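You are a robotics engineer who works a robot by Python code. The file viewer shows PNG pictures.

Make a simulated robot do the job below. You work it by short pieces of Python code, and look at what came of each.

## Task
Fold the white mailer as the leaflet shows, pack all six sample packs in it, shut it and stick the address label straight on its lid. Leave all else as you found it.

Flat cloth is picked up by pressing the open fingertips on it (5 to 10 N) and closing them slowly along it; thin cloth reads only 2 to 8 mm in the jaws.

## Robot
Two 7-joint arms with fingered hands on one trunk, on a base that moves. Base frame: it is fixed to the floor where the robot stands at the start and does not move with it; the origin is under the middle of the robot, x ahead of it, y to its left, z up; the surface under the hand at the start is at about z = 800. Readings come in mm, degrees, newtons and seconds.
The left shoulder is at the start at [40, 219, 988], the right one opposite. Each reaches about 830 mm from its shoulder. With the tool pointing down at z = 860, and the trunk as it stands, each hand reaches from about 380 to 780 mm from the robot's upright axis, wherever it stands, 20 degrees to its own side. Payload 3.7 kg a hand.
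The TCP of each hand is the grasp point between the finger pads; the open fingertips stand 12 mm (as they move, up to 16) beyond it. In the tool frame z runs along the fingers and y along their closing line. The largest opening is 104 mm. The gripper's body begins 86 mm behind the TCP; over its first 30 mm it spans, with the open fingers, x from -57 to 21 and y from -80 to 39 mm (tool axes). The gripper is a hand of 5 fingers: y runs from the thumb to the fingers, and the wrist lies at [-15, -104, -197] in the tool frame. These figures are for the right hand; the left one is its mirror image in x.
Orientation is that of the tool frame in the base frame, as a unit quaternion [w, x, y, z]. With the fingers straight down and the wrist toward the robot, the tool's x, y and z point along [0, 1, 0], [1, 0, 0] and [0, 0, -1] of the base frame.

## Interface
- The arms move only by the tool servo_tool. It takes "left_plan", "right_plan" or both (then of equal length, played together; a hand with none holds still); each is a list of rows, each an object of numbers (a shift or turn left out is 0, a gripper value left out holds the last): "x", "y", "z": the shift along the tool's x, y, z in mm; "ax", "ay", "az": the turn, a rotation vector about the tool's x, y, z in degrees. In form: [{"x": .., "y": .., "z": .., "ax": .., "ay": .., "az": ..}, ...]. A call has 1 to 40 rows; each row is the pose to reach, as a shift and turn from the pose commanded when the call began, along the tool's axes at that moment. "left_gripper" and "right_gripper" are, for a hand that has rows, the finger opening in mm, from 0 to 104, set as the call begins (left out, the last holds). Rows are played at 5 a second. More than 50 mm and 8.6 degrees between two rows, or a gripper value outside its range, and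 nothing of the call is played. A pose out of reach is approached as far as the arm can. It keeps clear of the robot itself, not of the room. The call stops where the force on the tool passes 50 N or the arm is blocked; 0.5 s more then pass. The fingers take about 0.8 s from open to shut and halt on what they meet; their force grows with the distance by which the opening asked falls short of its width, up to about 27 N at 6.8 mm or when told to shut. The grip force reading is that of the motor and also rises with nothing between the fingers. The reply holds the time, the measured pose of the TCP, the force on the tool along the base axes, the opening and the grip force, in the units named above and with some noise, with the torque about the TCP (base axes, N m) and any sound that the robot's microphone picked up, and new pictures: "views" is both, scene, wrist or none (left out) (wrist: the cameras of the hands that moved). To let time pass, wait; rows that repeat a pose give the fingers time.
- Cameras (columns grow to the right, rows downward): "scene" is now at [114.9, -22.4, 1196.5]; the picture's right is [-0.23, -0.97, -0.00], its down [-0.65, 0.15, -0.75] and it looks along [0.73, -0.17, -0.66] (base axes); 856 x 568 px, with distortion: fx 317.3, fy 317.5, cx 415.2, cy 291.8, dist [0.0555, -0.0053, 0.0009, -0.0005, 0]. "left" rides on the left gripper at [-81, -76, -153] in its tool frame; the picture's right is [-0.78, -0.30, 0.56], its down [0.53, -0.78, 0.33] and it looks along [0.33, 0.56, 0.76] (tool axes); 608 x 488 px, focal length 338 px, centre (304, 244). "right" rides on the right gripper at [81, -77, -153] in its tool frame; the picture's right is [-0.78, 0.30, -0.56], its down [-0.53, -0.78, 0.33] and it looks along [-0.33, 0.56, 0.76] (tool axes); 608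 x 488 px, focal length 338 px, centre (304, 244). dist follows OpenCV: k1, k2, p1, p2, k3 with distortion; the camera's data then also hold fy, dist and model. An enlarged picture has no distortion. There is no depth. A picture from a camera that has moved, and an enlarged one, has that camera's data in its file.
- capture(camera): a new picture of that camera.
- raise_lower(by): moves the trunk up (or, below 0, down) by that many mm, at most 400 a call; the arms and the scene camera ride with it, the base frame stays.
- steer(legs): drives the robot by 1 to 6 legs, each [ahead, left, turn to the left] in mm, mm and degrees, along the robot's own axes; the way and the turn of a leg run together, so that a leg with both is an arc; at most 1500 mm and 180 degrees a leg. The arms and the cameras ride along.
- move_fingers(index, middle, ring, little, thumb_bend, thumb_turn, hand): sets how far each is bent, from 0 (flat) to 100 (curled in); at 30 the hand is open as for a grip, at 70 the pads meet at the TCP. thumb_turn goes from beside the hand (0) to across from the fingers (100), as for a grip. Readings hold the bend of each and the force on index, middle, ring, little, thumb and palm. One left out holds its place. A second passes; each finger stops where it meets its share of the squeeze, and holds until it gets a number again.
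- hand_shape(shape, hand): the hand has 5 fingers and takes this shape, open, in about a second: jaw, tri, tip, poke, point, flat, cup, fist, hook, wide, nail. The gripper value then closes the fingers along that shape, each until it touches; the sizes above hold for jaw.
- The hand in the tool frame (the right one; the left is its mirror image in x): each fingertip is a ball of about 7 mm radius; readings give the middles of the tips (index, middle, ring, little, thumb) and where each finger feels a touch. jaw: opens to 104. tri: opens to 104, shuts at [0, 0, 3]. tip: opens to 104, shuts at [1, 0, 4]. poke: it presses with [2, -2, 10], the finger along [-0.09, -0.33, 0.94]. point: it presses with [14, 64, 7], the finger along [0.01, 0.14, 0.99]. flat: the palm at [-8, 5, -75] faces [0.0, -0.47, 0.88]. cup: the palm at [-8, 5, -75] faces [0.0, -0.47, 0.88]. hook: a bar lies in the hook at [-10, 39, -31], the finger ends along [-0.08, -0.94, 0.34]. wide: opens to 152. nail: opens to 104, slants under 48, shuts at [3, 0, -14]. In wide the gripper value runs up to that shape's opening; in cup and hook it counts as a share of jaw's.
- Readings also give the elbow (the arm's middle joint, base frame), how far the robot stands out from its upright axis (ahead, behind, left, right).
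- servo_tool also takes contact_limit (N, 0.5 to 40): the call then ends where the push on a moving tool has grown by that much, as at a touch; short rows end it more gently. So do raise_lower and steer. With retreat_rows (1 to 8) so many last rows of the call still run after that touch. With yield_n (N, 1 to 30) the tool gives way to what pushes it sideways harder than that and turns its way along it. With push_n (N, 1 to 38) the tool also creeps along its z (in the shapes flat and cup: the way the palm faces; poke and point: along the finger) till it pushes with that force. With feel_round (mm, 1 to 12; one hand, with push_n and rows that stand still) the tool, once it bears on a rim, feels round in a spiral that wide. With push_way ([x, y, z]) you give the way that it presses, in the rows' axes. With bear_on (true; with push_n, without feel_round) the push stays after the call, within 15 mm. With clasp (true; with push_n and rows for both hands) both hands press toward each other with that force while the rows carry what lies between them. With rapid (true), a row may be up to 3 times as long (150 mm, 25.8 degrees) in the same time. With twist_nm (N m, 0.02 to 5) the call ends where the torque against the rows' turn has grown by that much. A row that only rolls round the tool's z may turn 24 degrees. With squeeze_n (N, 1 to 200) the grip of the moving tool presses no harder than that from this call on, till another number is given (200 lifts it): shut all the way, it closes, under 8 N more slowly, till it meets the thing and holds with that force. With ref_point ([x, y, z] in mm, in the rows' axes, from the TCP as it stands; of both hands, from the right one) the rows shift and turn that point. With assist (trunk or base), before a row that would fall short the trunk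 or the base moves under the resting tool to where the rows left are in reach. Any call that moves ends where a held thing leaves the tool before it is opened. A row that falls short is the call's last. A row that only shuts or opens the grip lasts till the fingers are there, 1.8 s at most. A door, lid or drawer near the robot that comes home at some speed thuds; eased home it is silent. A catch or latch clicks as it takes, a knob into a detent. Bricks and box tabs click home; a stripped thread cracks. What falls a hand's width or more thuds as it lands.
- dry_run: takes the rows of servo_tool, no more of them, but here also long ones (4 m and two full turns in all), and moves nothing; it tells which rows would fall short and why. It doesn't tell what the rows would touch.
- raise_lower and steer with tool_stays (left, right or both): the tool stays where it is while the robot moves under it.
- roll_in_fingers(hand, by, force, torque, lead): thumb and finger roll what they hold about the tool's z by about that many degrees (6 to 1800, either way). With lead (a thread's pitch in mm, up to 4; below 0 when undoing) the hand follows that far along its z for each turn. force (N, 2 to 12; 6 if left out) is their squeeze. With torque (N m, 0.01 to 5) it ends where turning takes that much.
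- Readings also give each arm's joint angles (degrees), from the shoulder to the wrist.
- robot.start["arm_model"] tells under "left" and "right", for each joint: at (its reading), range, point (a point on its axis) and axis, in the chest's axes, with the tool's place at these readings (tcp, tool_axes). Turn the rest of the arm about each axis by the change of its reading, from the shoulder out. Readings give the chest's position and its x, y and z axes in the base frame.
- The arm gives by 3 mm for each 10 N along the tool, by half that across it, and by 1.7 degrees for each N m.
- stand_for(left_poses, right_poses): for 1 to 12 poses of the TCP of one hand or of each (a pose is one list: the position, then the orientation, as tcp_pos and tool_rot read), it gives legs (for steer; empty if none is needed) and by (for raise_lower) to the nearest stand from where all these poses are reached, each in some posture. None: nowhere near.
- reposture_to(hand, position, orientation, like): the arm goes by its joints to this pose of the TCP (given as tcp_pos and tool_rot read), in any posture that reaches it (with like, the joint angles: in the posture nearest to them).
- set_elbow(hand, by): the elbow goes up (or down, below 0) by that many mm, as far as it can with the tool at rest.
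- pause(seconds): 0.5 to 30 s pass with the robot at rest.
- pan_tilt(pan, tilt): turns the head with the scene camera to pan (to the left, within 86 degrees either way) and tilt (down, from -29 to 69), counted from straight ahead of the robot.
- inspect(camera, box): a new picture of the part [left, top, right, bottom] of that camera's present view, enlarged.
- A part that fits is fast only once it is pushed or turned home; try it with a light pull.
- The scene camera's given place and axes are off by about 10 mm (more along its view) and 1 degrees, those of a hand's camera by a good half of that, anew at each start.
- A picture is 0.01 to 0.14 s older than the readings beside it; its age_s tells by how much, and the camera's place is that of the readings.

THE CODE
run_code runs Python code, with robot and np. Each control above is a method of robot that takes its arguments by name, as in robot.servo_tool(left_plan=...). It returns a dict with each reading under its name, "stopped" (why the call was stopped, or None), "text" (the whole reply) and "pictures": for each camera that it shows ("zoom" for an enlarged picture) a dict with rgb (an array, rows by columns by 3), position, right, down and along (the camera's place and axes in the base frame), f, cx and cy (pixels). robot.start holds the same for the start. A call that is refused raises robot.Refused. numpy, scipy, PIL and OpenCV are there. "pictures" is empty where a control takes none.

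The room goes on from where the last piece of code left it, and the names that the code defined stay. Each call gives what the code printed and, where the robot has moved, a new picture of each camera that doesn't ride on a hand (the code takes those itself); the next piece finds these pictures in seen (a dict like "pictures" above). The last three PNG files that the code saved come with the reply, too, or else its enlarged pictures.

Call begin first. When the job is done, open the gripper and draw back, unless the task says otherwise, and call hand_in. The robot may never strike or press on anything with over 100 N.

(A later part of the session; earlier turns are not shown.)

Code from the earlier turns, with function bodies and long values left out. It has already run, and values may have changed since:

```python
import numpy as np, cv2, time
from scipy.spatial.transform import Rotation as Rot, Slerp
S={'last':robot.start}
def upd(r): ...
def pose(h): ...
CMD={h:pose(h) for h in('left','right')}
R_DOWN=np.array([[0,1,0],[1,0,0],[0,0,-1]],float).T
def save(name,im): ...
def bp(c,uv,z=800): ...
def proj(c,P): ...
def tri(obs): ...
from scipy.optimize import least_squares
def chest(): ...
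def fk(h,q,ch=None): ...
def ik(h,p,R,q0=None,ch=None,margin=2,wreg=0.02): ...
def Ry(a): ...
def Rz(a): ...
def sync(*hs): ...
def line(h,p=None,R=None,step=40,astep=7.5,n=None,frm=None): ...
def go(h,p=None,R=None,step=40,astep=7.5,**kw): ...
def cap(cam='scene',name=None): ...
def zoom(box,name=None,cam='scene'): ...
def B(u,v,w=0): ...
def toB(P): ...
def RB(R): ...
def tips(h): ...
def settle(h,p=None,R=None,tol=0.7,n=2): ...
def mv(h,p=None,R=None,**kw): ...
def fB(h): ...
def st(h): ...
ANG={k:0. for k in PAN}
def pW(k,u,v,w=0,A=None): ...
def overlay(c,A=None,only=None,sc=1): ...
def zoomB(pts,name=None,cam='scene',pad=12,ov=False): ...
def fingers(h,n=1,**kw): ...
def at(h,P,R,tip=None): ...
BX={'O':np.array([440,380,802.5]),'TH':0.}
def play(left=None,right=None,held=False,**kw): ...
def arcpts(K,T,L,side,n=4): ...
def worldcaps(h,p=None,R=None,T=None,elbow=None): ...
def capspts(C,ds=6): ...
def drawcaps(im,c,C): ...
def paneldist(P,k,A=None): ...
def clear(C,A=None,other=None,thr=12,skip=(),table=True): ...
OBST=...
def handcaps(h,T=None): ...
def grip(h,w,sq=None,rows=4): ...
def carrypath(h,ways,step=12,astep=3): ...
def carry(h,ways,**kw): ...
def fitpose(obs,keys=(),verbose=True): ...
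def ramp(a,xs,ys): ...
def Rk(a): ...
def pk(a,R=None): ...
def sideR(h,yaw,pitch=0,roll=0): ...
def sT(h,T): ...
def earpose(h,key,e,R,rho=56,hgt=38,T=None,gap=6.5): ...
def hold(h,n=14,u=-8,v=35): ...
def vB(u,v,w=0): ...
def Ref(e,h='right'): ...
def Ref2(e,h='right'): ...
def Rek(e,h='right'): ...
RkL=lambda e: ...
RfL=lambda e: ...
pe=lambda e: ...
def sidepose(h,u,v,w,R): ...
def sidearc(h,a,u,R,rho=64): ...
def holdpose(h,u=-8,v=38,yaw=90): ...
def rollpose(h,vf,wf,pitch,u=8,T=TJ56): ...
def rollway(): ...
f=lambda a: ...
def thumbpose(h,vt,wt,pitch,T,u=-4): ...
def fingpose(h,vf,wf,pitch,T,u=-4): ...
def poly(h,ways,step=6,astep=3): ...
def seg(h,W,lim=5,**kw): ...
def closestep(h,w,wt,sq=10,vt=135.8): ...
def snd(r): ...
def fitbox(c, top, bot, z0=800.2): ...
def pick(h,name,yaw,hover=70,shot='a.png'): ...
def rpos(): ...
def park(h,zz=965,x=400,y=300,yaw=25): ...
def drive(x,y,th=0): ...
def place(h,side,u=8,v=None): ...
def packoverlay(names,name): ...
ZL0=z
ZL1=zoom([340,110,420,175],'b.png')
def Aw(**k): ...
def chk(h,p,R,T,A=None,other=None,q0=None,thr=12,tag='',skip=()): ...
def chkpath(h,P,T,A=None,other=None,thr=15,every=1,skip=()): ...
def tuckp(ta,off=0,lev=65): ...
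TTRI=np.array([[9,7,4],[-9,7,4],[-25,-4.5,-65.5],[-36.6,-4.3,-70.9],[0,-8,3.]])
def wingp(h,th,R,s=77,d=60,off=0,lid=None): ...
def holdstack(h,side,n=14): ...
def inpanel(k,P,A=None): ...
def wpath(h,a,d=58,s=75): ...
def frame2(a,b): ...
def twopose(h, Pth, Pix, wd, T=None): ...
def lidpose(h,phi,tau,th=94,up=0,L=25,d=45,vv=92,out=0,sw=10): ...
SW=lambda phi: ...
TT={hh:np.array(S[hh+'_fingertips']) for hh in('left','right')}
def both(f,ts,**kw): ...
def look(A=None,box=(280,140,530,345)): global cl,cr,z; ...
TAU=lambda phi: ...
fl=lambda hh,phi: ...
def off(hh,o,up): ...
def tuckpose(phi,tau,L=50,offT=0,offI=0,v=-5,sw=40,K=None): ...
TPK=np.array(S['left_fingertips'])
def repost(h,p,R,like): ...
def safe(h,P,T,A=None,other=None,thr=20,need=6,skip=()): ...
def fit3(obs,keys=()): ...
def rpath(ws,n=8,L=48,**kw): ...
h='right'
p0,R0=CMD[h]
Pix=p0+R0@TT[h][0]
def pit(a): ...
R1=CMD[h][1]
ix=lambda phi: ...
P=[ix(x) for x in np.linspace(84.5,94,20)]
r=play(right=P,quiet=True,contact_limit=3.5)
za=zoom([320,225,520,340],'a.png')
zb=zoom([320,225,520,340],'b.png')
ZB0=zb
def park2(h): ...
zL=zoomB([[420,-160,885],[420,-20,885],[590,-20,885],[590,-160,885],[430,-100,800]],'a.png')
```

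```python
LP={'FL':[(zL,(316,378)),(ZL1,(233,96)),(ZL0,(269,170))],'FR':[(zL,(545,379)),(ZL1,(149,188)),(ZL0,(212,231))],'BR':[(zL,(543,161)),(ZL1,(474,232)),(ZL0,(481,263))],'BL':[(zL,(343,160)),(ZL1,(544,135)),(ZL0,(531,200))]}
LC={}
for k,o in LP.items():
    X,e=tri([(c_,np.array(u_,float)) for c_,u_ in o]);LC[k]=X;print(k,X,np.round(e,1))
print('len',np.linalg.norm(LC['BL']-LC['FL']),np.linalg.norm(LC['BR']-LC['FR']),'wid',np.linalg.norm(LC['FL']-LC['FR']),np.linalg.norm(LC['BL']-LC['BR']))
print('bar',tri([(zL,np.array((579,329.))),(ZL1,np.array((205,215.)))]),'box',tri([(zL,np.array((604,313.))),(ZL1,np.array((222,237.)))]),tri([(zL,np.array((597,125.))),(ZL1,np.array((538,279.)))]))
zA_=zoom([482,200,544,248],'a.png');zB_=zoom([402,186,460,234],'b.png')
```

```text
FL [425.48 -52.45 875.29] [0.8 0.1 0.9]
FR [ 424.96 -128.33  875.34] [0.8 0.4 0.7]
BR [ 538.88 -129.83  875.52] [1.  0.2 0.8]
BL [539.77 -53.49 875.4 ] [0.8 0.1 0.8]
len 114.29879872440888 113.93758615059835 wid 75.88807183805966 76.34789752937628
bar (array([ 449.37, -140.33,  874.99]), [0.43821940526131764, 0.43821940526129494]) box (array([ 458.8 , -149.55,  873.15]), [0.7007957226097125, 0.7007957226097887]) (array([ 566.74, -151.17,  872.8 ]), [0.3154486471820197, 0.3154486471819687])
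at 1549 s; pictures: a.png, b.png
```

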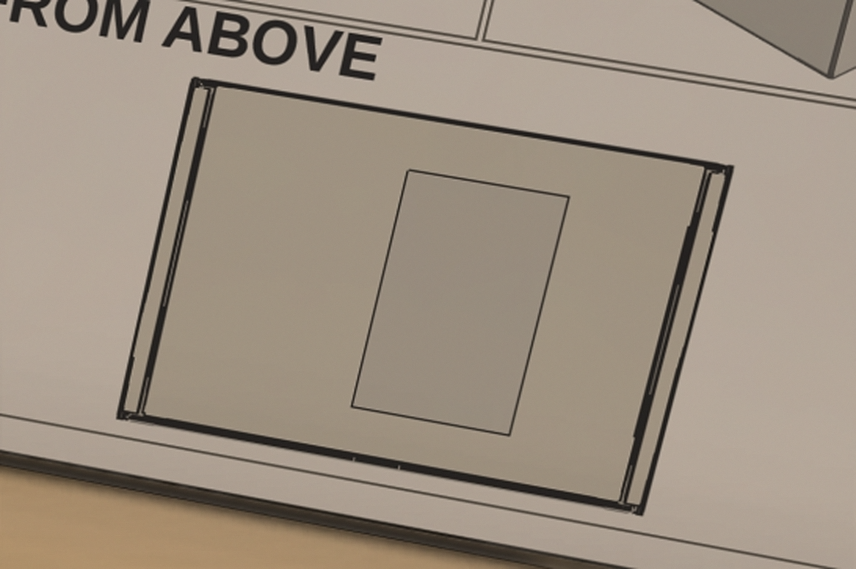

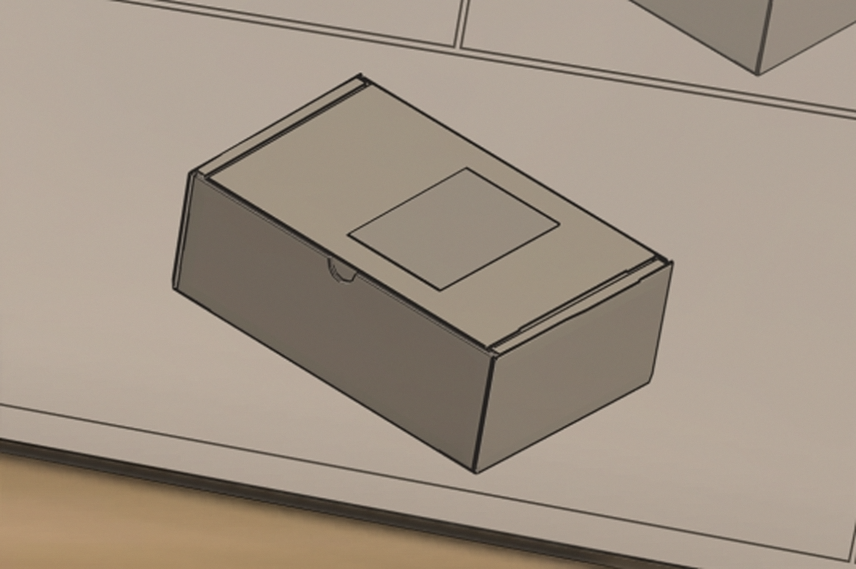

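```python
Hm=cv2.getPerspectiveTransform(np.float32([[193,78],[733,166],[642,515],[118,418]]),np.float32([[83.5,127.5],[83.5,-127.5],[-83.5,-127.5],[-83.5,127.5]]))
q_=cv2.perspectiveTransform(np.float32([[[408,170],[569,197],[510,435],[351,406],[376,462]]]),Hm)[0];print(q_,q_[:4].mean(0))
LCt=np.mean(list(LC.values()),0);e=(LC['BL']+LC['BR']-LC['FL']-LC['FR']);LTH=np.degrees(np.arctan2(e[1],e[0]));print(LCt,LTH)
OBST['disp']=((458,-152,800),(570,-30,873));OBST['bar']=((449,-141,870),(459,-41,875));OBST['table']=((328,-745,765),(1050,648,800.2))
ANG.update(lid=91,K=90,tuck=90,wL=89,wR=89,F=87)
pG=np.array([*( (LC['FL']+LC['FR'])[:2]/2+[9,0]),875.4])
print(chest()[0],S['trunk travel left (down, up)'],S['right_joint angles'])
cp,cR=chest()
for bx,by,dz in [(-110,100,0),(-110,100,-120),(-110,200,-120),(-160,100,-200)]:
  ch=(np.array([bx,by,cp[2]+dz]),np.eye(3))
  for yaw,pit in [(0,-85),(20,-85)]:
    R=Rz(yaw)@Ry(pit)@R_DOWN
    for q0 in ([20,20,-20,100,0,30,0],[20,30,-20,100,130,-50,-110]):
        q,e1,e2=ik('right',pG,R,q0,ch);el=fk('right',q,ch)[2][3]
        print((bx,by,dz),yaw,pit,q.round(),round(e1,1),round(e2,1),el.round(),clear(worldcaps('right',pG,R,TTRI,el),thr=20))
```

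```text
[[ 57.42  17.75]
 [ 57.33 -58.28]
 [-57.35 -58.46]
 [-57.3   18.19]
 [-81.71   0.3 ]] [  0.02 -20.2 ]
[482.27 -91.03 875.39] -0.6376963295154626
[ -53.4 -109.6 1064.9] [-304.0, 168.0] [75.4, 68.7, -43.3, 107.9, 81.5, -88.3, 19.7]
(-110, 100, 0) 0 -85 [ -2.  -0.  -2. 104.   5.  20.  -6.] 0.0 0.0 [ -62. -116.  748.] {('flange', 'table'): 12.1, ('f0tip', 'disp'): 14.2, ('f1tip', 'disp'): 14.2, ('thtip', 'disp'): 14.0, ('f0tip', 'bar'): 5.4, ('f1tip', 'bar'): 5.4, ('thtip', 'bar'): 5.3}
(-110, 100, 0) 0 -85 [  -0.  -17.   13.  104.  132.  -28. -143.] 0.0 0.0 [-53. -28. 762.] {('flange', 'table'): 12.1, ('f0tip', 'disp'): 14.2, ('f1tip', 'disp'): 14.2, ('thtip', 'disp'): 14.0, ('f0tip', 'bar'): 5.4, ('f1tip', 'bar'): 5.4, ('thtip', 'bar'): 5.3}
(-110, 100, 0) 20 -85 [  2.  23. -12.  99.  13.  26.  12.] 0.0 0.0 [ -39. -241.  774.] {('flange', 'table'): 4.7, ('f0tip', 'disp'): 17.3, ('f1tip', 'disp'): 11.7, ('thtip', 'disp'): 14.1, ('f0tip', 'bar'): 8.3, ('f1tip', 'bar'): 3.2, ('thtip', 'bar'): 5.4}
(-110, 100, 0) 20 -85 [   2.    3.    7.   99.  137.  -32. -124.] 0.0 0.0 [ -43. -140.  750.] {('flange', 'table'): 4.7, ('f0tip', 'disp'): 17.3, ('f1tip', 'disp'): 11.7, ('thtip', 'disp'): 14.1, ('f0tip', 'bar'): 8.3, ('f1tip', 'bar'): 3.2, ('thtip', 'bar'): 5.4}
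(-110, 100, -120) 0 -85 [  6.  -2.  -1. 120.  -2.  -4.  -0.] 0.0 0.0 [ -20. -106.  632.] {('flange', 'table'): 12.1, ('f0tip', 'disp'): 14.2, ('f1tip', 'disp'): 14.2, ('thtip', 'disp'): 14.0, ('f0tip', 'bar'): 5.4, ('f1tip', 'bar'): 5.4, ('thtip', 'bar'): 5.3}
(-110, 100, -120) 0 -85 [   6.    4.   -5.  120.  122.    8. -121.] 0.0 0.0 [ -18. -140.  633.] {('flange', 'table'): 12.1, ('f0tip', 'disp'): 14.2, ('f1tip', 'disp'): 14.2, ('thtip', 'disp'): 14.0, ('f0tip', 'bar'): 5.4, ('f1tip', 'bar'): 5.4, ('thtip', 'bar'): 5.3}
(-110, 100, -120) 20 -85 [  9.  25.  -7. 116.  15.   4.  15.] 0.0 0.0 [  -8. -252.  664.] {('flange', 'table'): 4.7, ('f0tip', 'disp'): 17.3, ('f1tip', 'disp'): 11.7, ('thtip', 'disp'): 14.1, ('f0tip', 'bar'): 8.3, ('f1tip', 'bar'): 3.2, ('thtip', 'bar'): 5.4}
(-110, 100, -120) 20 -85 [   8.   21.   -4.  116.  133.   -5. -105.] 0.0 0.0 [  -9. -231.  655.] {('flange', 'table'): 4.7, ('f0tip', 'disp'): 17.3, ('f1tip', 'disp'): 11.7, ('thtip', 'disp'): 14.1, ('f0tip', 'bar'): 8.3, ('f1tip', 'bar'): 3.2, ('thtip', 'bar'): 5.4}
(-110, 200, -120) 0 -85 [  5.  15.   8. 118.   8.  -2.   8.] 0.0 0.0 [ -26. -101.  642.] {('flange', 'table'): 12.1, ('f0tip', 'disp'): 14.2, ('f1tip', 'disp'): 14.2, ('thtip', 'disp'): 14.0, ('f0tip', 'bar'): 5.4, ('f1tip', 'bar'): 5.4, ('thtip', 'bar'): 5.3}
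(-110, 200, -120) 0 -85 [   5.   17.    6.  118.  129.    3. -112.] 0.0 0.0 [ -27. -112.  645.] {('flange', 'table'): 12.1, ('f0tip', 'disp'): 14.2, ('f1tip', 'disp'): 14.2, ('thtip', 'disp'): 14.0, ('f0tip', 'bar'): 5.4, ('f1tip', 'bar'): 5.4, ('thtip', 'bar'): 5.3}
(-110, 200, -120) 20 -85 [  5.  41.  -1. 109.  22.  15.  25.] 0.0 0.0 [ -32. -227.  710.] {('flange', 'table'): 4.7, ('f0tip', 'disp'): 17.3, ('f1tip', 'disp'): 11.7, ('thtip', 'disp'): 14.1, ('f0tip', 'bar'): 8.3, ('f1tip', 'bar'): 3.2, ('thtip', 'bar'): 5.4}
(-110, 200, -120) 20 -85 [  6.  27.  10. 109. 138. -18. -99.] 0.0 0.0 [ -22. -166.  669.] {('flange', 'table'): 4.7, ('f0tip', 'disp'): 17.3, ('f1tip', 'disp'): 11.7, ('thtip', 'disp'): 14.1, ('f0tip', 'bar'): 8.3, ('f1tip', 'bar'): 3.2, ('thtip', 'bar'): 5.4}
(-160, 100, -200) 0 -85 [ 23.  -1.  -2. 116.  -5. -17.   4.] 0.0 0.0 [  21. -111.  582.] {('flange', 'table'): 12.1, ('f0tip', 'disp'): 14.2, ('f1tip', 'disp'): 14.2, ('thtip', 'disp'): 14.0, ('f0tip', 'bar'): 5.4, ('f1tip', 'bar'): 5.4, ('thtip', 'bar'): 5.3}
(-160, 100, -200) 0 -85 [  25.   16.  -15.  116.  138.   25. -126.] 0.0 0.0 [  28. -203.  598.] {('flange', 'table'): 12.1, ('f0tip', 'disp'): 14.2, ('f1tip', 'disp'): 14.2, ('thtip', 'disp'): 14.0, ('f0tip', 'bar'): 5.4, ('f1tip', 'bar'): 5.4, ('thtip', 'bar'): 5.3}
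(-160, 100, -200) 20 -85 [ 26.  26. -10. 111.  18.  -7.  18.] 0.0 0.0 [  22. -256.  618.] {('flange', 'table'): 4.7, ('f0tip', 'disp'): 17.3, ('f1tip', 'disp'): 11.7, ('thtip', 'disp'): 14.1, ('f0tip', 'bar'): 8.3, ('f1tip', 'bar'): 3.2, ('thtip', 'bar'): 5.4}
(-160, 100, -200) 20 -85 [ 27.  -3.  13. 111.  67. -33. -54.] 0.0 0.0 [  39. -108.  592.] {('flange', 'table'): 4.7, ('f0tip', 'disp'): 17.3, ('f1tip', 'disp'): 11.7, ('thtip', 'disp'): 14.1, ('f0tip', 'bar'): 8.3, ('f1tip', 'bar'): 3.2, ('thtip', 'bar'): 5.4}
at 1549 s; pictures: none, as the robot has not moved
```

```python
drive(-130,130,0)
upd(robot.hand_shape(shape='tri',hand='right'));sync();grip('right',28,sq=10,rows=6);upd(robot.pause(seconds=0.5));TR_=np.array(S['right_fingertips']);print(TR_)
RG=Rz(LTH)@Ry(-82)@R_DOWN
pG=np.array([*((LC['FL']+LC['FR'])[:2]/2+[8,0]),875.4])
PR=poly('right',[(pG+[-70,-40,110],Rz(8)@Ry(-45)@R_DOWN),(pG+[-70,0,40],RG),(pG+[-35,0,3],RG)],step=20,astep=4)
ok=safe('right',PR,TR_,other=worldcaps('left'),thr=30,need=10)
if ok:
    play(right=PR,quiet=True);settle('right');print(pose('right')[0],S['right_joint angles'],S['right_elbow'])
    upd(robot.pan_tilt(pan=-20,tilt=45))
    cr=cap('right','a.png');zL2=zoomB([[330,-160,875],[330,-20,875],[590,-20,885],[590,-160,885],[430,-100,800]],'b.png')
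```

```text
[-135.4, 138.5, 0.1] None []
right width 28.5 ff [0.0, 0.0, 0.0, 0.1, 0.1, 0.0] F [-0.1, 0.7, 0.5]
[[  7.2  20.9   4. ]
 [ -8.7  21.5   3.2]
 [-25.4  -6.5 -55.2]
 [-36.4  -7.7 -60.8]
 [ -0.6 -21.7   2.9]]
right ikerr 0.0 q [ 20.  49. -54. 109. -86. -61. 121.] {}
  dry: every row is in reach
[397.4 -89.3 879.5] [19.0, 48.7, -53.5, 109.1, -86.6, -60.6, 120.5] [-12.5, -308.4, 863.3]
at 1564 s; pictures: scene, a.png, b.png
```

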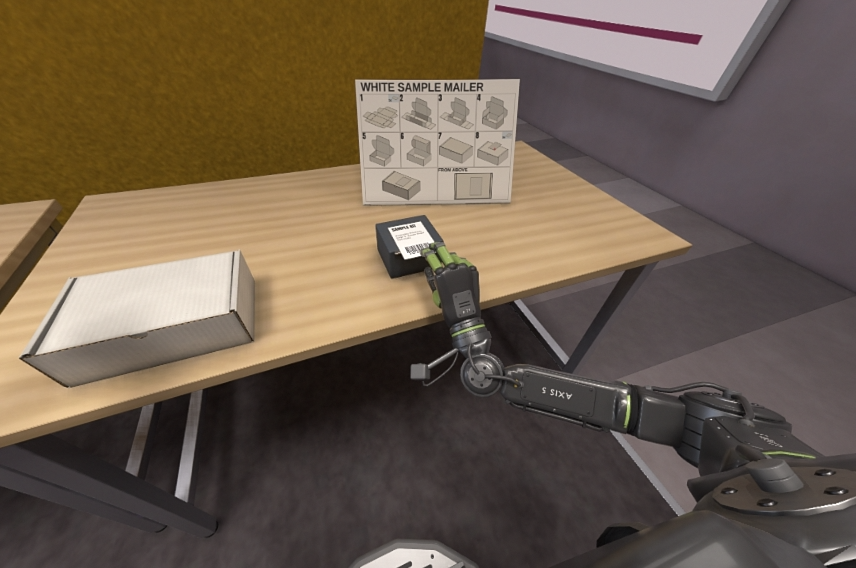

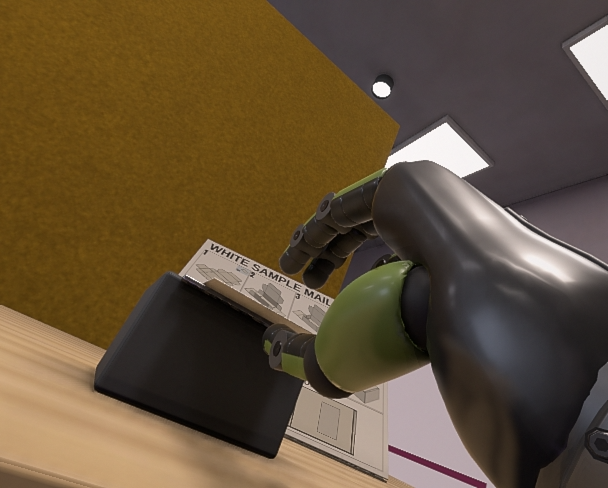

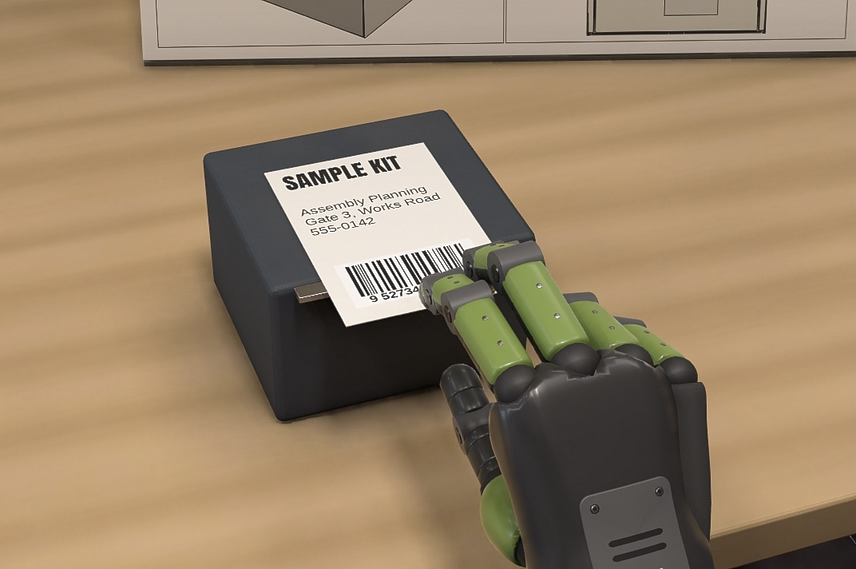

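```python
print(proj(zL2,np.array(list(LC.values()))))
r=go('right',pG,RG,step=4,quiet=True,contact_limit=2.5);print(r['stopped'])
if not r['stopped']:
    settle('right');print(pose('right')[0],tips('right')[[0,1,4]])
    zoom([170,230,350,400],'a.png',cam='right')
    grip('right',0,sq=10,rows=8);upd(robot.pause(seconds=0.5));print(pose('right')[0],tips('right')[[0,1,4]],S['right_finger forces'],S['right_touch'],S['right_ft_force'])
    zoom([170,230,350,400],'c.png',cam='right')
    zL2=zoomB([[380,-160,875],[380,-20,875],[590,-20,885],[590,-160,885],[430,-100,800]],'b.png')
```

```text
[[347.82 328.44]
 [522.9  288.86]
 [424.59 143.65]
 [264.66 174.77]]
None
[434.1 -90.9 875.4] [[441.08 -83.86 895.56]
 [440.15 -99.75 896.22]
 [433.93 -91.43 853.51]]
right width 0.0 ff [7.0, 3.8, 0.0, 0.0, 8.0, 0.0] F [0.1, 0.2, 3.4]
[434.1 -89.9 875.7] [[440.09 -81.01 880.08]
 [438.15 -98.48 879.63]
 [435.86 -89.7  869.4 ]] [6.9, 3.9, 0.1, 0.0, 8.0, 0.1] [[7.9, -0.3, 5.7], [-9.5, -0.1, 3.4], None, None, [0.0, -1.0, 2.1]] [0.4, 0.5, 1.1]
at 1571 s; pictures: scene, a.png, c.png, b.png
```

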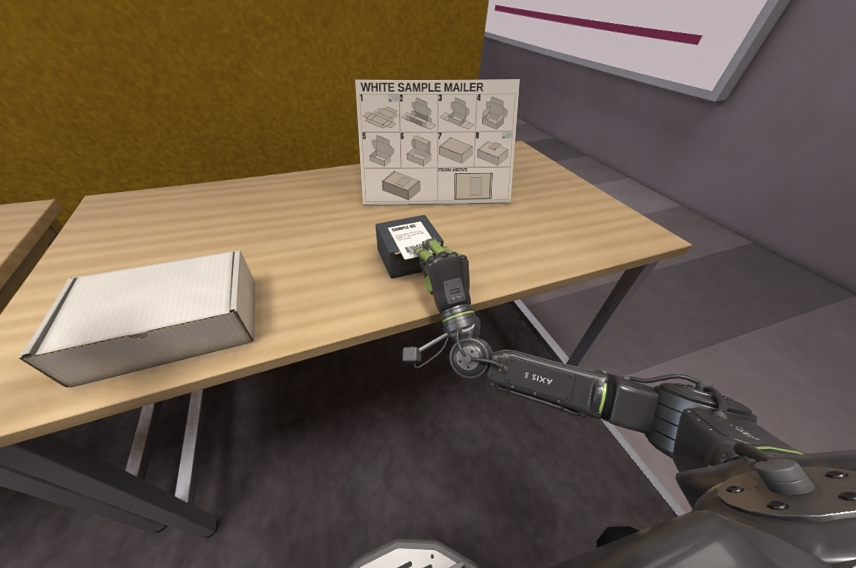

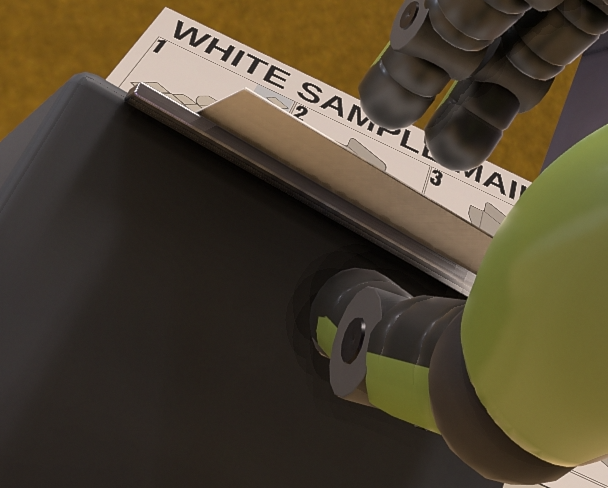

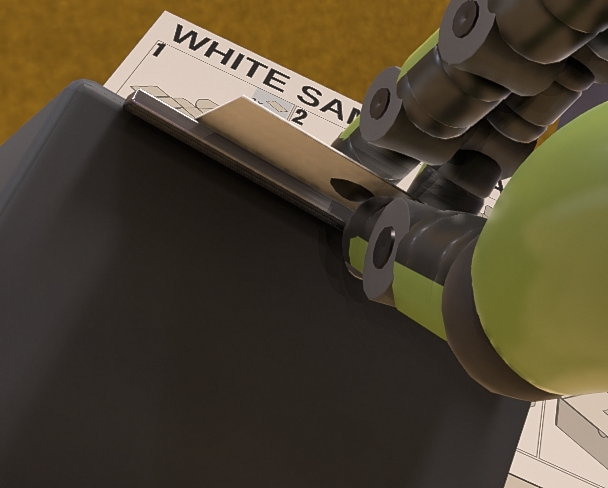

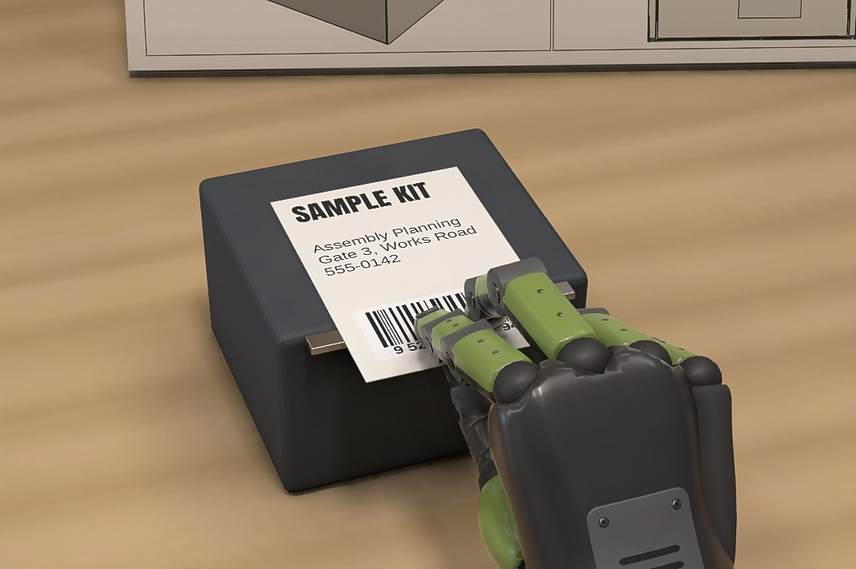

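```python
h='right'
for d in ([0,0,5],[-1,0,12],[-4,0,24]):
    P=line(h,pG+d,RG,step=1.5);r=play(right=P+[P[-1]]*3,quiet=True,contact_limit=5,held=True);print(d,r.get('right_mean force'),S['right_finger forces'],r['stopped'],snd(r))
    if r['stopped']:break
zoom([100,180,350,420],'a.png',cam='right')
zL2=zoomB([[380,-160,905],[380,-20,905],[590,-20,905],[590,-160,905],[430,-100,800]],'b.png')
```

```text
[0, 0, 5] [0.08, 0.25, 0.22] [5.4, 3.8, 0.0, 0.0, 8.8, 0.0] None []
[-1, 0, 12] [-0.15, 0.0, -0.09] [5.0, 3.9, 0.0, 0.1, 8.8, 0.0] None []
[-4, 0, 24] [0.38, -0.08, 0.05] [4.7, 4.1, 0.2, 0.0, 8.8, 0.0] None []
at 1577 s; pictures: scene, a.png, b.png
```

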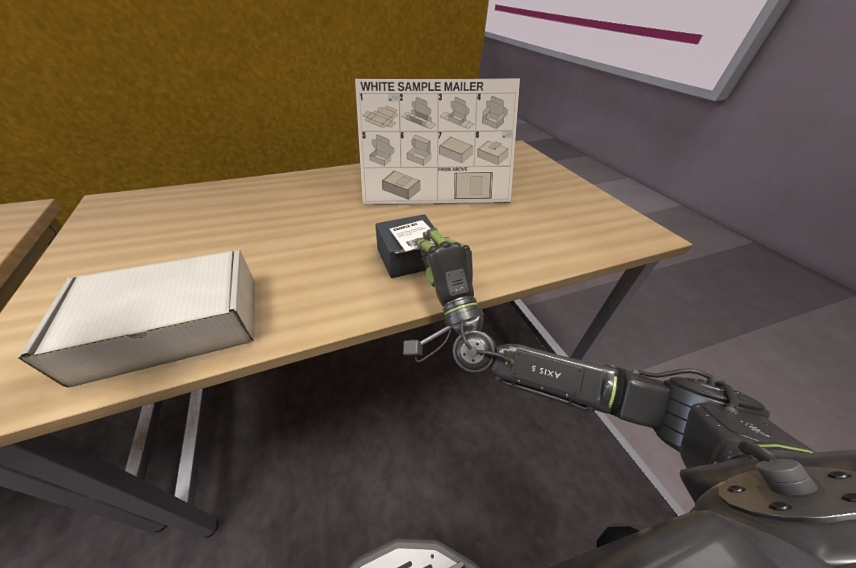

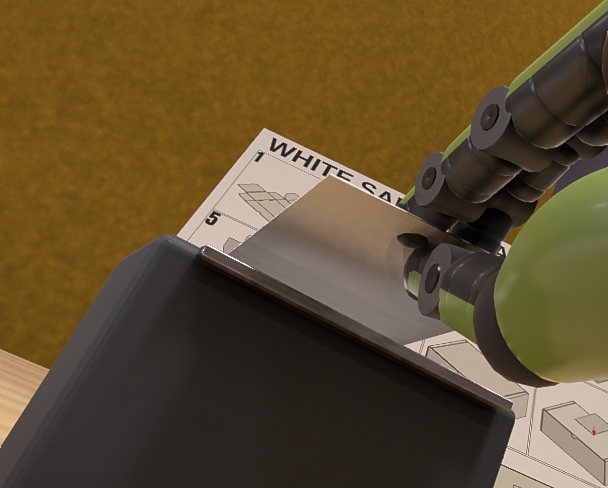

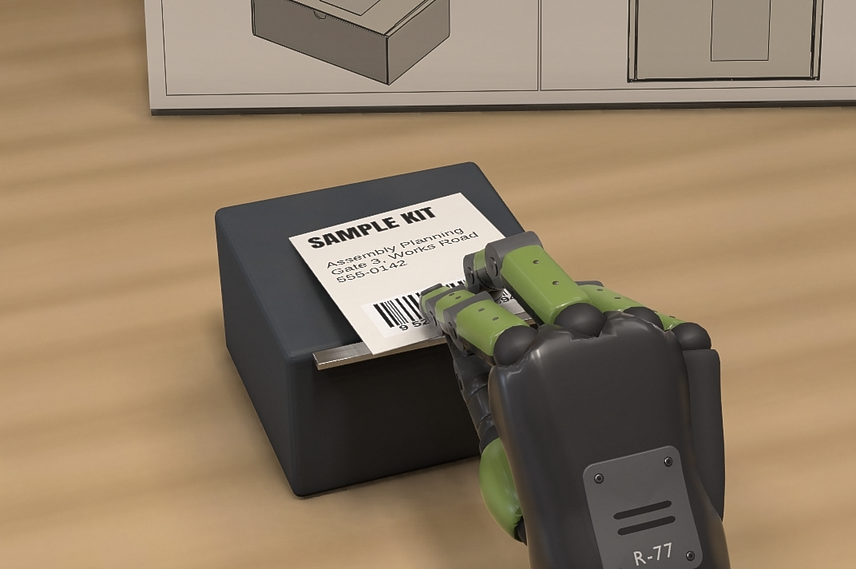

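```python
r=go(h,pG+[-8,0,45],RG,step=3,quiet=True,held=True);print(r['stopped'])
r=go(h,pG+[-15,0,100],RG,step=6,quiet=True,held=True);upd(robot.pause(seconds=1));print(r['stopped'],S['right_finger forces'],S['right_ft_force'])
zr=zoom([100,180,380,440],'a.png',cam='right')
zL2=zoomB([[380,-160,975],[380,-20,975],[560,-20,975],[560,-160,975],[460,-100,860]],'b.png')
```

```text
None
None [4.3, 5.3, 0.0, 0.0, 9.5, 0.0] [0.8, -0.3, 1.1]
at 1582 s; pictures: scene, a.png, b.png
```

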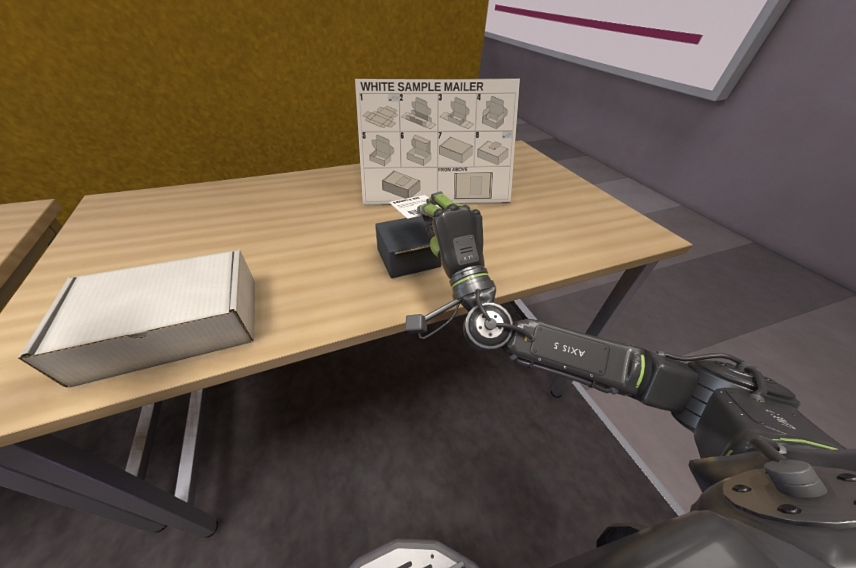

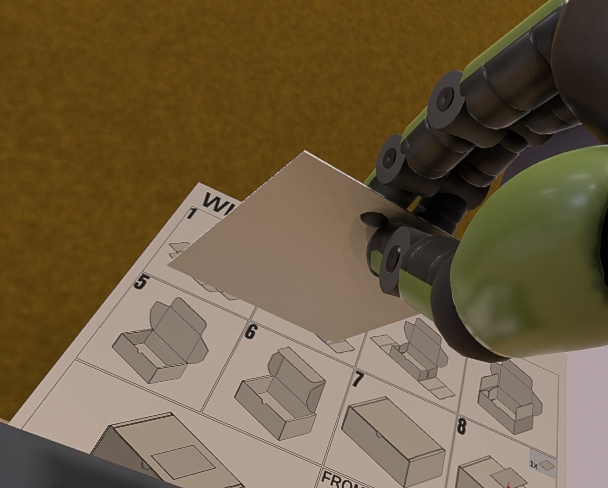

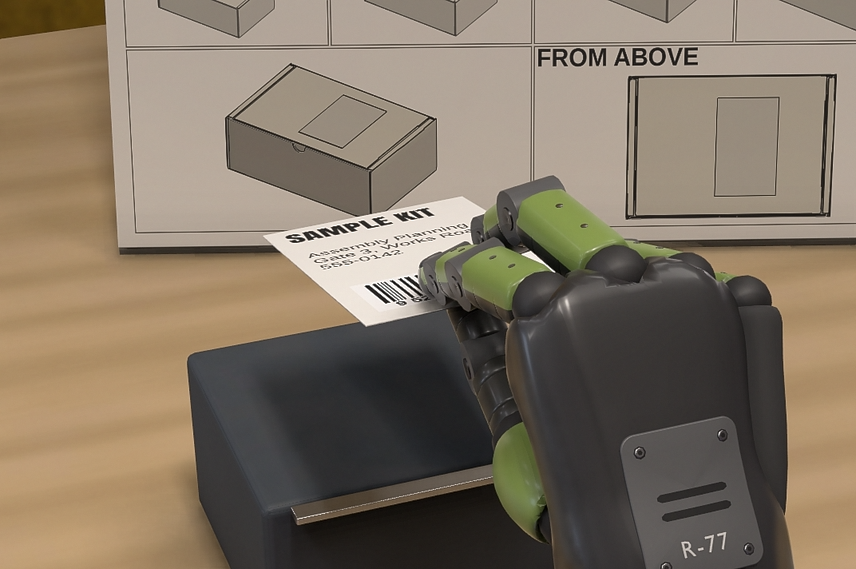

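```python
LM={'FL':[-57.2,38.1,0],'FR':[-57.2,-38.1,0],'BR':[57.2,-38.1,0],'BL':[57.2,38.1,0]}
def fitlabel(obs,x0):
    def f(x):
        R=Rot.from_rotvec(x[3:],degrees=True).as_matrix();return np.ravel([proj(c,x[:3]+R@LM[k])-np.array(px) for c,k,px in obs])
    s=least_squares(f,x0);R=Rot.from_rotvec(s.x[3:],degrees=True).as_matrix()
    print('centre',s.x[:3],'yaw,pitch,roll',Rot.from_matrix(R).as_euler('ZYX',degrees=True),'res',s.fun.round(1));return s.x[:3],R
pl_,Rl_=fitlabel([(zL2,'FL',(366,326)),(zL2,'BL',(264,235)),(zL2,'BR',(463,196)),(zr,'FL',(305,151)),(zr,'BL',(168,264)),(zr,'BR',(329,344))],[*(pose(h)[0]+[48,0,-10]),0,12,0])
p,R=CMD[h];pm,Rm=pose(h);LH=(Rm.T@(pl_-pm),Rm.T@Rl_);print(LH)
mv('left',pose('left')[0]+[-30,30,30],step=20)
drive(-125,480,0)
upd(robot.pan_tilt(pan=-12,tilt=45))
zb=zoomB([B(-90,-135,0),B(-90,135,0),B(90,135,85),B(90,-135,85),B(-90,135,85)],'a.png',pad=5);save('b.png',overlay(zb,only=['lid','F','sL','sR']))
print(S['right_finger forces'])
```

```text
centre [467.2  -92.38 960.29] yaw,pitch,roll [-0.17 14.44 -0.44] res [ 2.7 -1.7  0.3 -0.2  0.1  2.  -2.3  0.5 -1.9 -0.8  2.1 -1.7]
(array([-0.87, -9.02, 50.28]), array([[ 0.01,  1.  ,  0.01],
       [-0.11, -0.01,  0.99],
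       [ 0.99, -0.01,  0.11]]))
left at B [-167.78  121.99  236.5 ] q [96.0, 76.8, -63.2, 107.7, 90.9, -85.4, 16.5] elbow [-3.9, 660.3, 1084.1] F [-0.5, -0.5, 0.5] None
[-127.0, 469.3, 0.7] None []
[4.1, 4.8, 0.0, 0.0, 8.9, 0.1]
at 1588 s; pictures: scene, a.png, b.png
```

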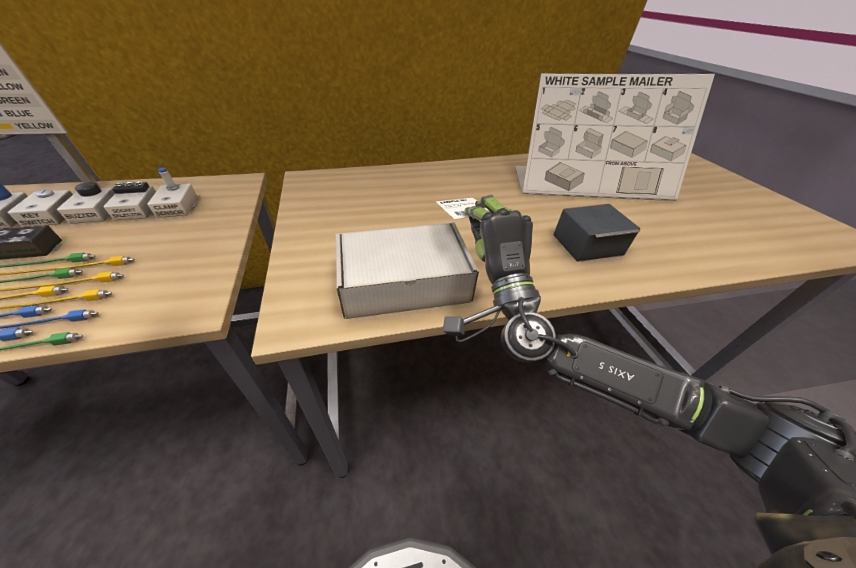

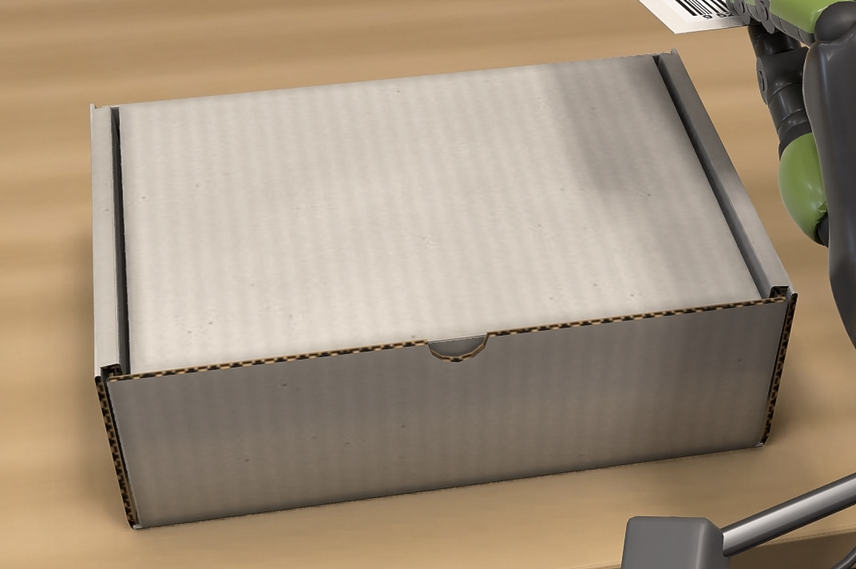

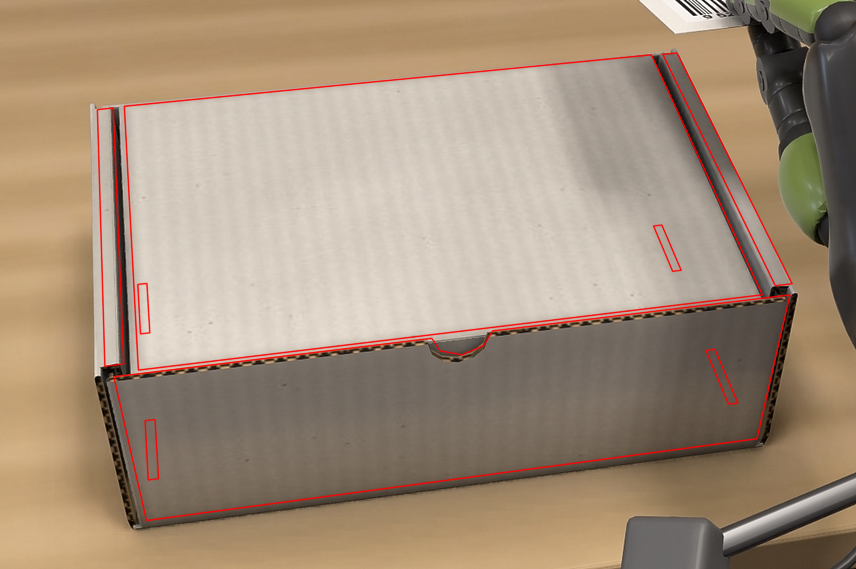

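```python
def lidframe(c,px):
    P=np.vstack([bp(c,np.array(px[:2],float),884.5),bp(c,np.array(px[2:],float),881.8)])
    ctr=P.mean(0);e1=(P[0]-P[3])+(P[1]-P[2]);e2=(P[0]-P[1])+(P[3]-P[2])
    print(P.round(1).tolist(),'ctr',ctr.round(1),'yaw from sides %.2f from ends %.2f'%(np.degrees(np.arctan2(e1[1],e1[0])),np.degrees(np.arctan2(e2[1],e2[0]))-90),np.linalg.norm(e1)/2,np.linalg.norm(e2)/2);return P
A_=lidframe(zb,[(119,106),(654,56),(762,298),(131,373)]);B_=lidframe(ZB0,[(156,35),(691,44),(743,335),(101,325)])
for a,b in zip([(91,104),(677,50),(798,293),(94,377),(427,342),(488,334)],[(130,30),(718,40),(781,336),(63,324),(391,331),(452,332)]): print(tri([(zb,np.array(a,float)),(ZB0,np.array(b,float))]))
print(BX)
```

```text
[[554.6, 480.4, 884.5], [547.2, 249.7, 884.5], [388.6, 255.3, 881.8], [395.0, 484.8, 881.8]] ctr [471.3 367.5 883.2] yaw from sides -1.79 from ends -1.72 159.1998091256548 230.17631109927808
[[554.8, 480.3, 884.5], [548.5, 250.1, 884.5], [388.3, 255.1, 881.8], [394.3, 483.7, 881.8]] ctr [471.5 367.3 883.2] yaw from sides -1.49 from ends -1.53 160.44378674485475 229.5102945731745
(array([557.56, 491.7 , 885.01]), [0.012363096190411255, 0.01236309619019177])
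(array([556.01, 236.31, 880.5 ]), [0.2729862816771904, 0.27298628167726213])
(array([385.59, 242.66, 884.53]), [0.10350225402378968, 0.10350225402374179])
(array([394.24, 497.18, 882.77]), [0.22477066884593483, 0.22477066884594635])
(array([392.91, 380.35, 879.15]), [0.2093665180178292, 0.20936651801772893])
(array([390.32, 358.58, 881.46]), [0.3026798315021839, 0.3026798315023465])
{'O': array([473.99, 366.07, 802.5 ]), 'TH': np.float64(-1.4257216733863443)}
at 1588 s; pictures: none, as the robot has not moved
```

```python
BX['O']=np.array([471.5,367.3,802.5]);BX['TH']=-1.65
def labpose(tilt,up=0,LH_=None):
    lp,lR=LH_ or LH
    Rl=RB(Ry(tilt));far=B(57.2,-20.2,82.2+up);c=far-Rl@[57.2,0,0];R=Rl@lR.T
    return c-R@lp,R
h='right';sync();TR_=np.array(S['right_fingertips'])
print(clear(worldcaps(h,*labpose(19),TR_),thr=25),clear(worldcaps(h,*labpose(15),TR_),thr=25))
PR=poly(h,[labpose(19,50),labpose(19,8)],step=10,astep=2)
RLf=sideR('left',40,-12);pLf=at('left',B(49,-20.2,82.2+3+7),RLf,TPK[0])
PL=poly('left',[(pLf+vB(-40,110,90),RLf),(pLf+vB(0,0,40),RLf)],step=20,astep=4)
if safe(h,PR,TR_,other=worldcaps('left'),need=8) and safe('left',PL,TPK,other=worldcaps(h,*labpose(19,8),TR_),thr=40,need=15):
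    play(right=PR,quiet=True,held=True);settle(h);play(left=PL,quiet=True);settle('left')
    print(S['right_joint angles'],S['left_joint angles'],S['right_finger forces'])
    pts=[B(-70,-70,82),B(70,-70,82),B(70,30,82),B(-70,30,82),B(-60,-20,130)]
    zs=zoomB(pts,'a.png',pad=8);zl=zoomB(pts,'b.png',cam='left',pad=10);zr=zoom([100,180,380,440],'c.png',cam='right')
```

```text
{('th', 'F'): 8.8, ('thtip', 'F'): 22.8, ('th', 'lid'): 13.5, ('thtip', 'lid'): 18.9, ('th', 'tuck'): 14.6, ('thtip', 'tuck'): 23.5} {('th', 'F'): -0.8, ('thtip', 'F'): 15.2, ('th', 'lid'): 5.8, ('thtip', 'lid'): 10.2, ('th', 'tuck'): 6.0, ('thtip', 'tuck'): 14.9}
right ikerr 0.0 q [ 29.  33. -56. 114. -69. -62.  92.] {('th', 'F'): 16.7}
  dry: every row is in reach
left ikerr 0.0 q [ 88.  -1. -76.  54.  69. -52.  13.] {('th', 'other'): 36.1}
  dry: every row is in reach
[29.3, 33.5, -56.3, 115.0, -68.6, -62.4, 90.6] [87.2, 0.4, -74.1, 55.7, 67.3, -53.5, 14.6] [4.2, 5.2, 0.1, 0.1, 9.5, 0.1]
at 1601 s; pictures: scene, a.png, b.png, c.png
```

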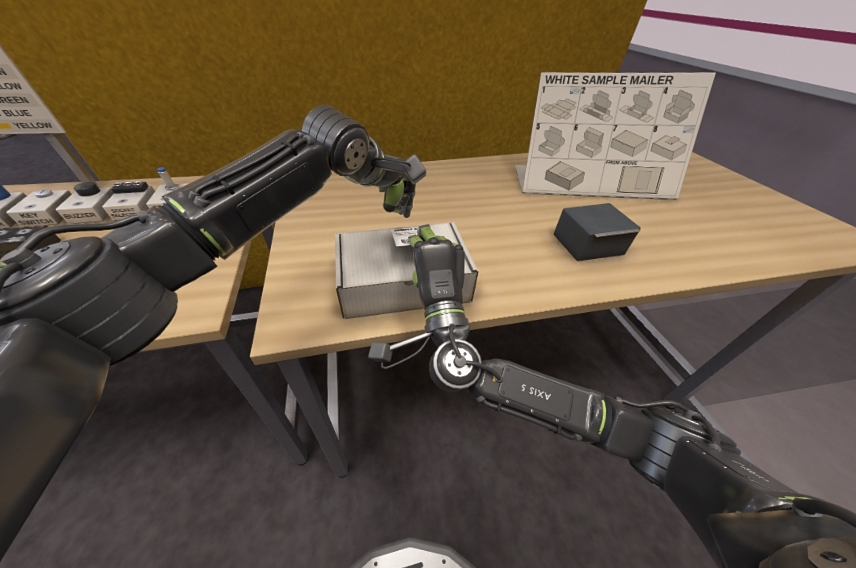

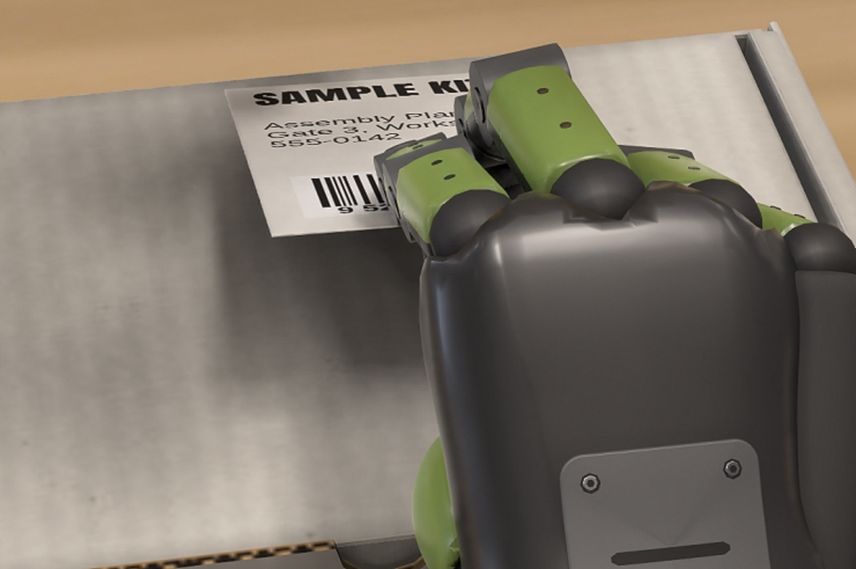

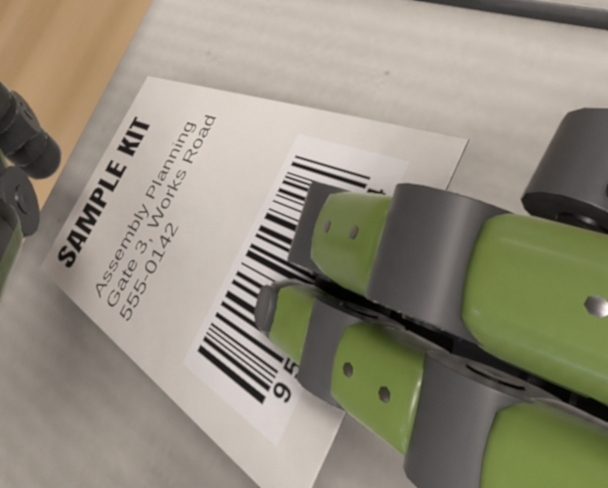

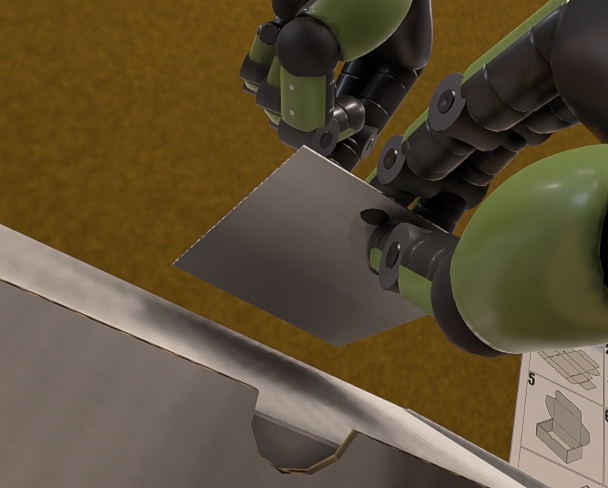

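```python
pm,Rm=pose(h)
x0=[*(pm+Rm@LH[0]),*Rot.from_matrix(Rm@LH[1]).as_rotvec(degrees=True)]
pl_,Rl_=fitlabel([(zs,'FL',(272,237)),(zs,'BL',(224,90)),(zl,'BR',(148,76)),(zl,'FR',(467,139)),(zl,'BL',(41,268)),(zr,'FL',(305,146)),(zr,'BL',(174,264)),(zr,'BR',(338,346))],x0)
for k in LM: print(k,toB(pl_+Rl_@LM[k]))
LH=(Rm.T@(pl_-pm),Rm.T@Rl_)
p,R=labpose(19,5);print(p-pm,Rot.from_matrix(R@Rm.T).as_rotvec(degrees=True))
mv(h,p,R,step=2,astep=0.7,held=True)
cl=cap('left');im=np.ascontiguousarray(cl['rgb']).copy();pm,Rm=pose(h)
for P in ([B(79.5,115,82.2),B(79.5,-115,82.2),B(-79.5,-115,79.5),B(-79.5,115,79.5)],[pm+Rm@(LH[0]+LH[1]@LM[k]) for k in LM]):
    P=np.array(P);P=np.vstack([np.linspace(P[i],P[(i+1)%4],12) for i in range(4)]);uv=proj(cl,P);okk=(np.abs(uv)<1500).all(1)&((P-cl['position'])@cl['along']>30)
    for a in uv[okk]: cv2.circle(im,(int(round(a[0])),int(round(a[1]))),1,(255,0,0),-1)
save('b.png',cv2.resize(im,None,fx=1.6,fy=1.6));zr=zoom([100,180,380,440],'c.png',cam='right')
```

```text
centre [475.13 344.96 913.8 ] yaw,pitch,roll [-3.14 19.36  1.61] res [-0.4  1.7 -0.6  1.6  0.5  0.3 -0.3 -1.3 -1.8 -2.6 -0.2 -1.6  0.5 -1.4 -0.1  1.1]
FL [-48.33  17.24 131.27]
FR [-51.03 -58.89 129.25]
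BR [ 56.87 -61.7   91.33]
BL [59.56 14.43 93.35]
[-1.22  0.87 -5.75] [-1.54 -0.3   2.02]
right at B [-42.26 -19.22 123.2 ] q [28.9, 34.9, -56.9, 114.3, -70.5, -60.1, 92.7] elbow [56.0, 87.5, 833.9] F [0.4, 0.3, -0.3] None
at 1604 s; pictures: scene, b.png, c.png
```

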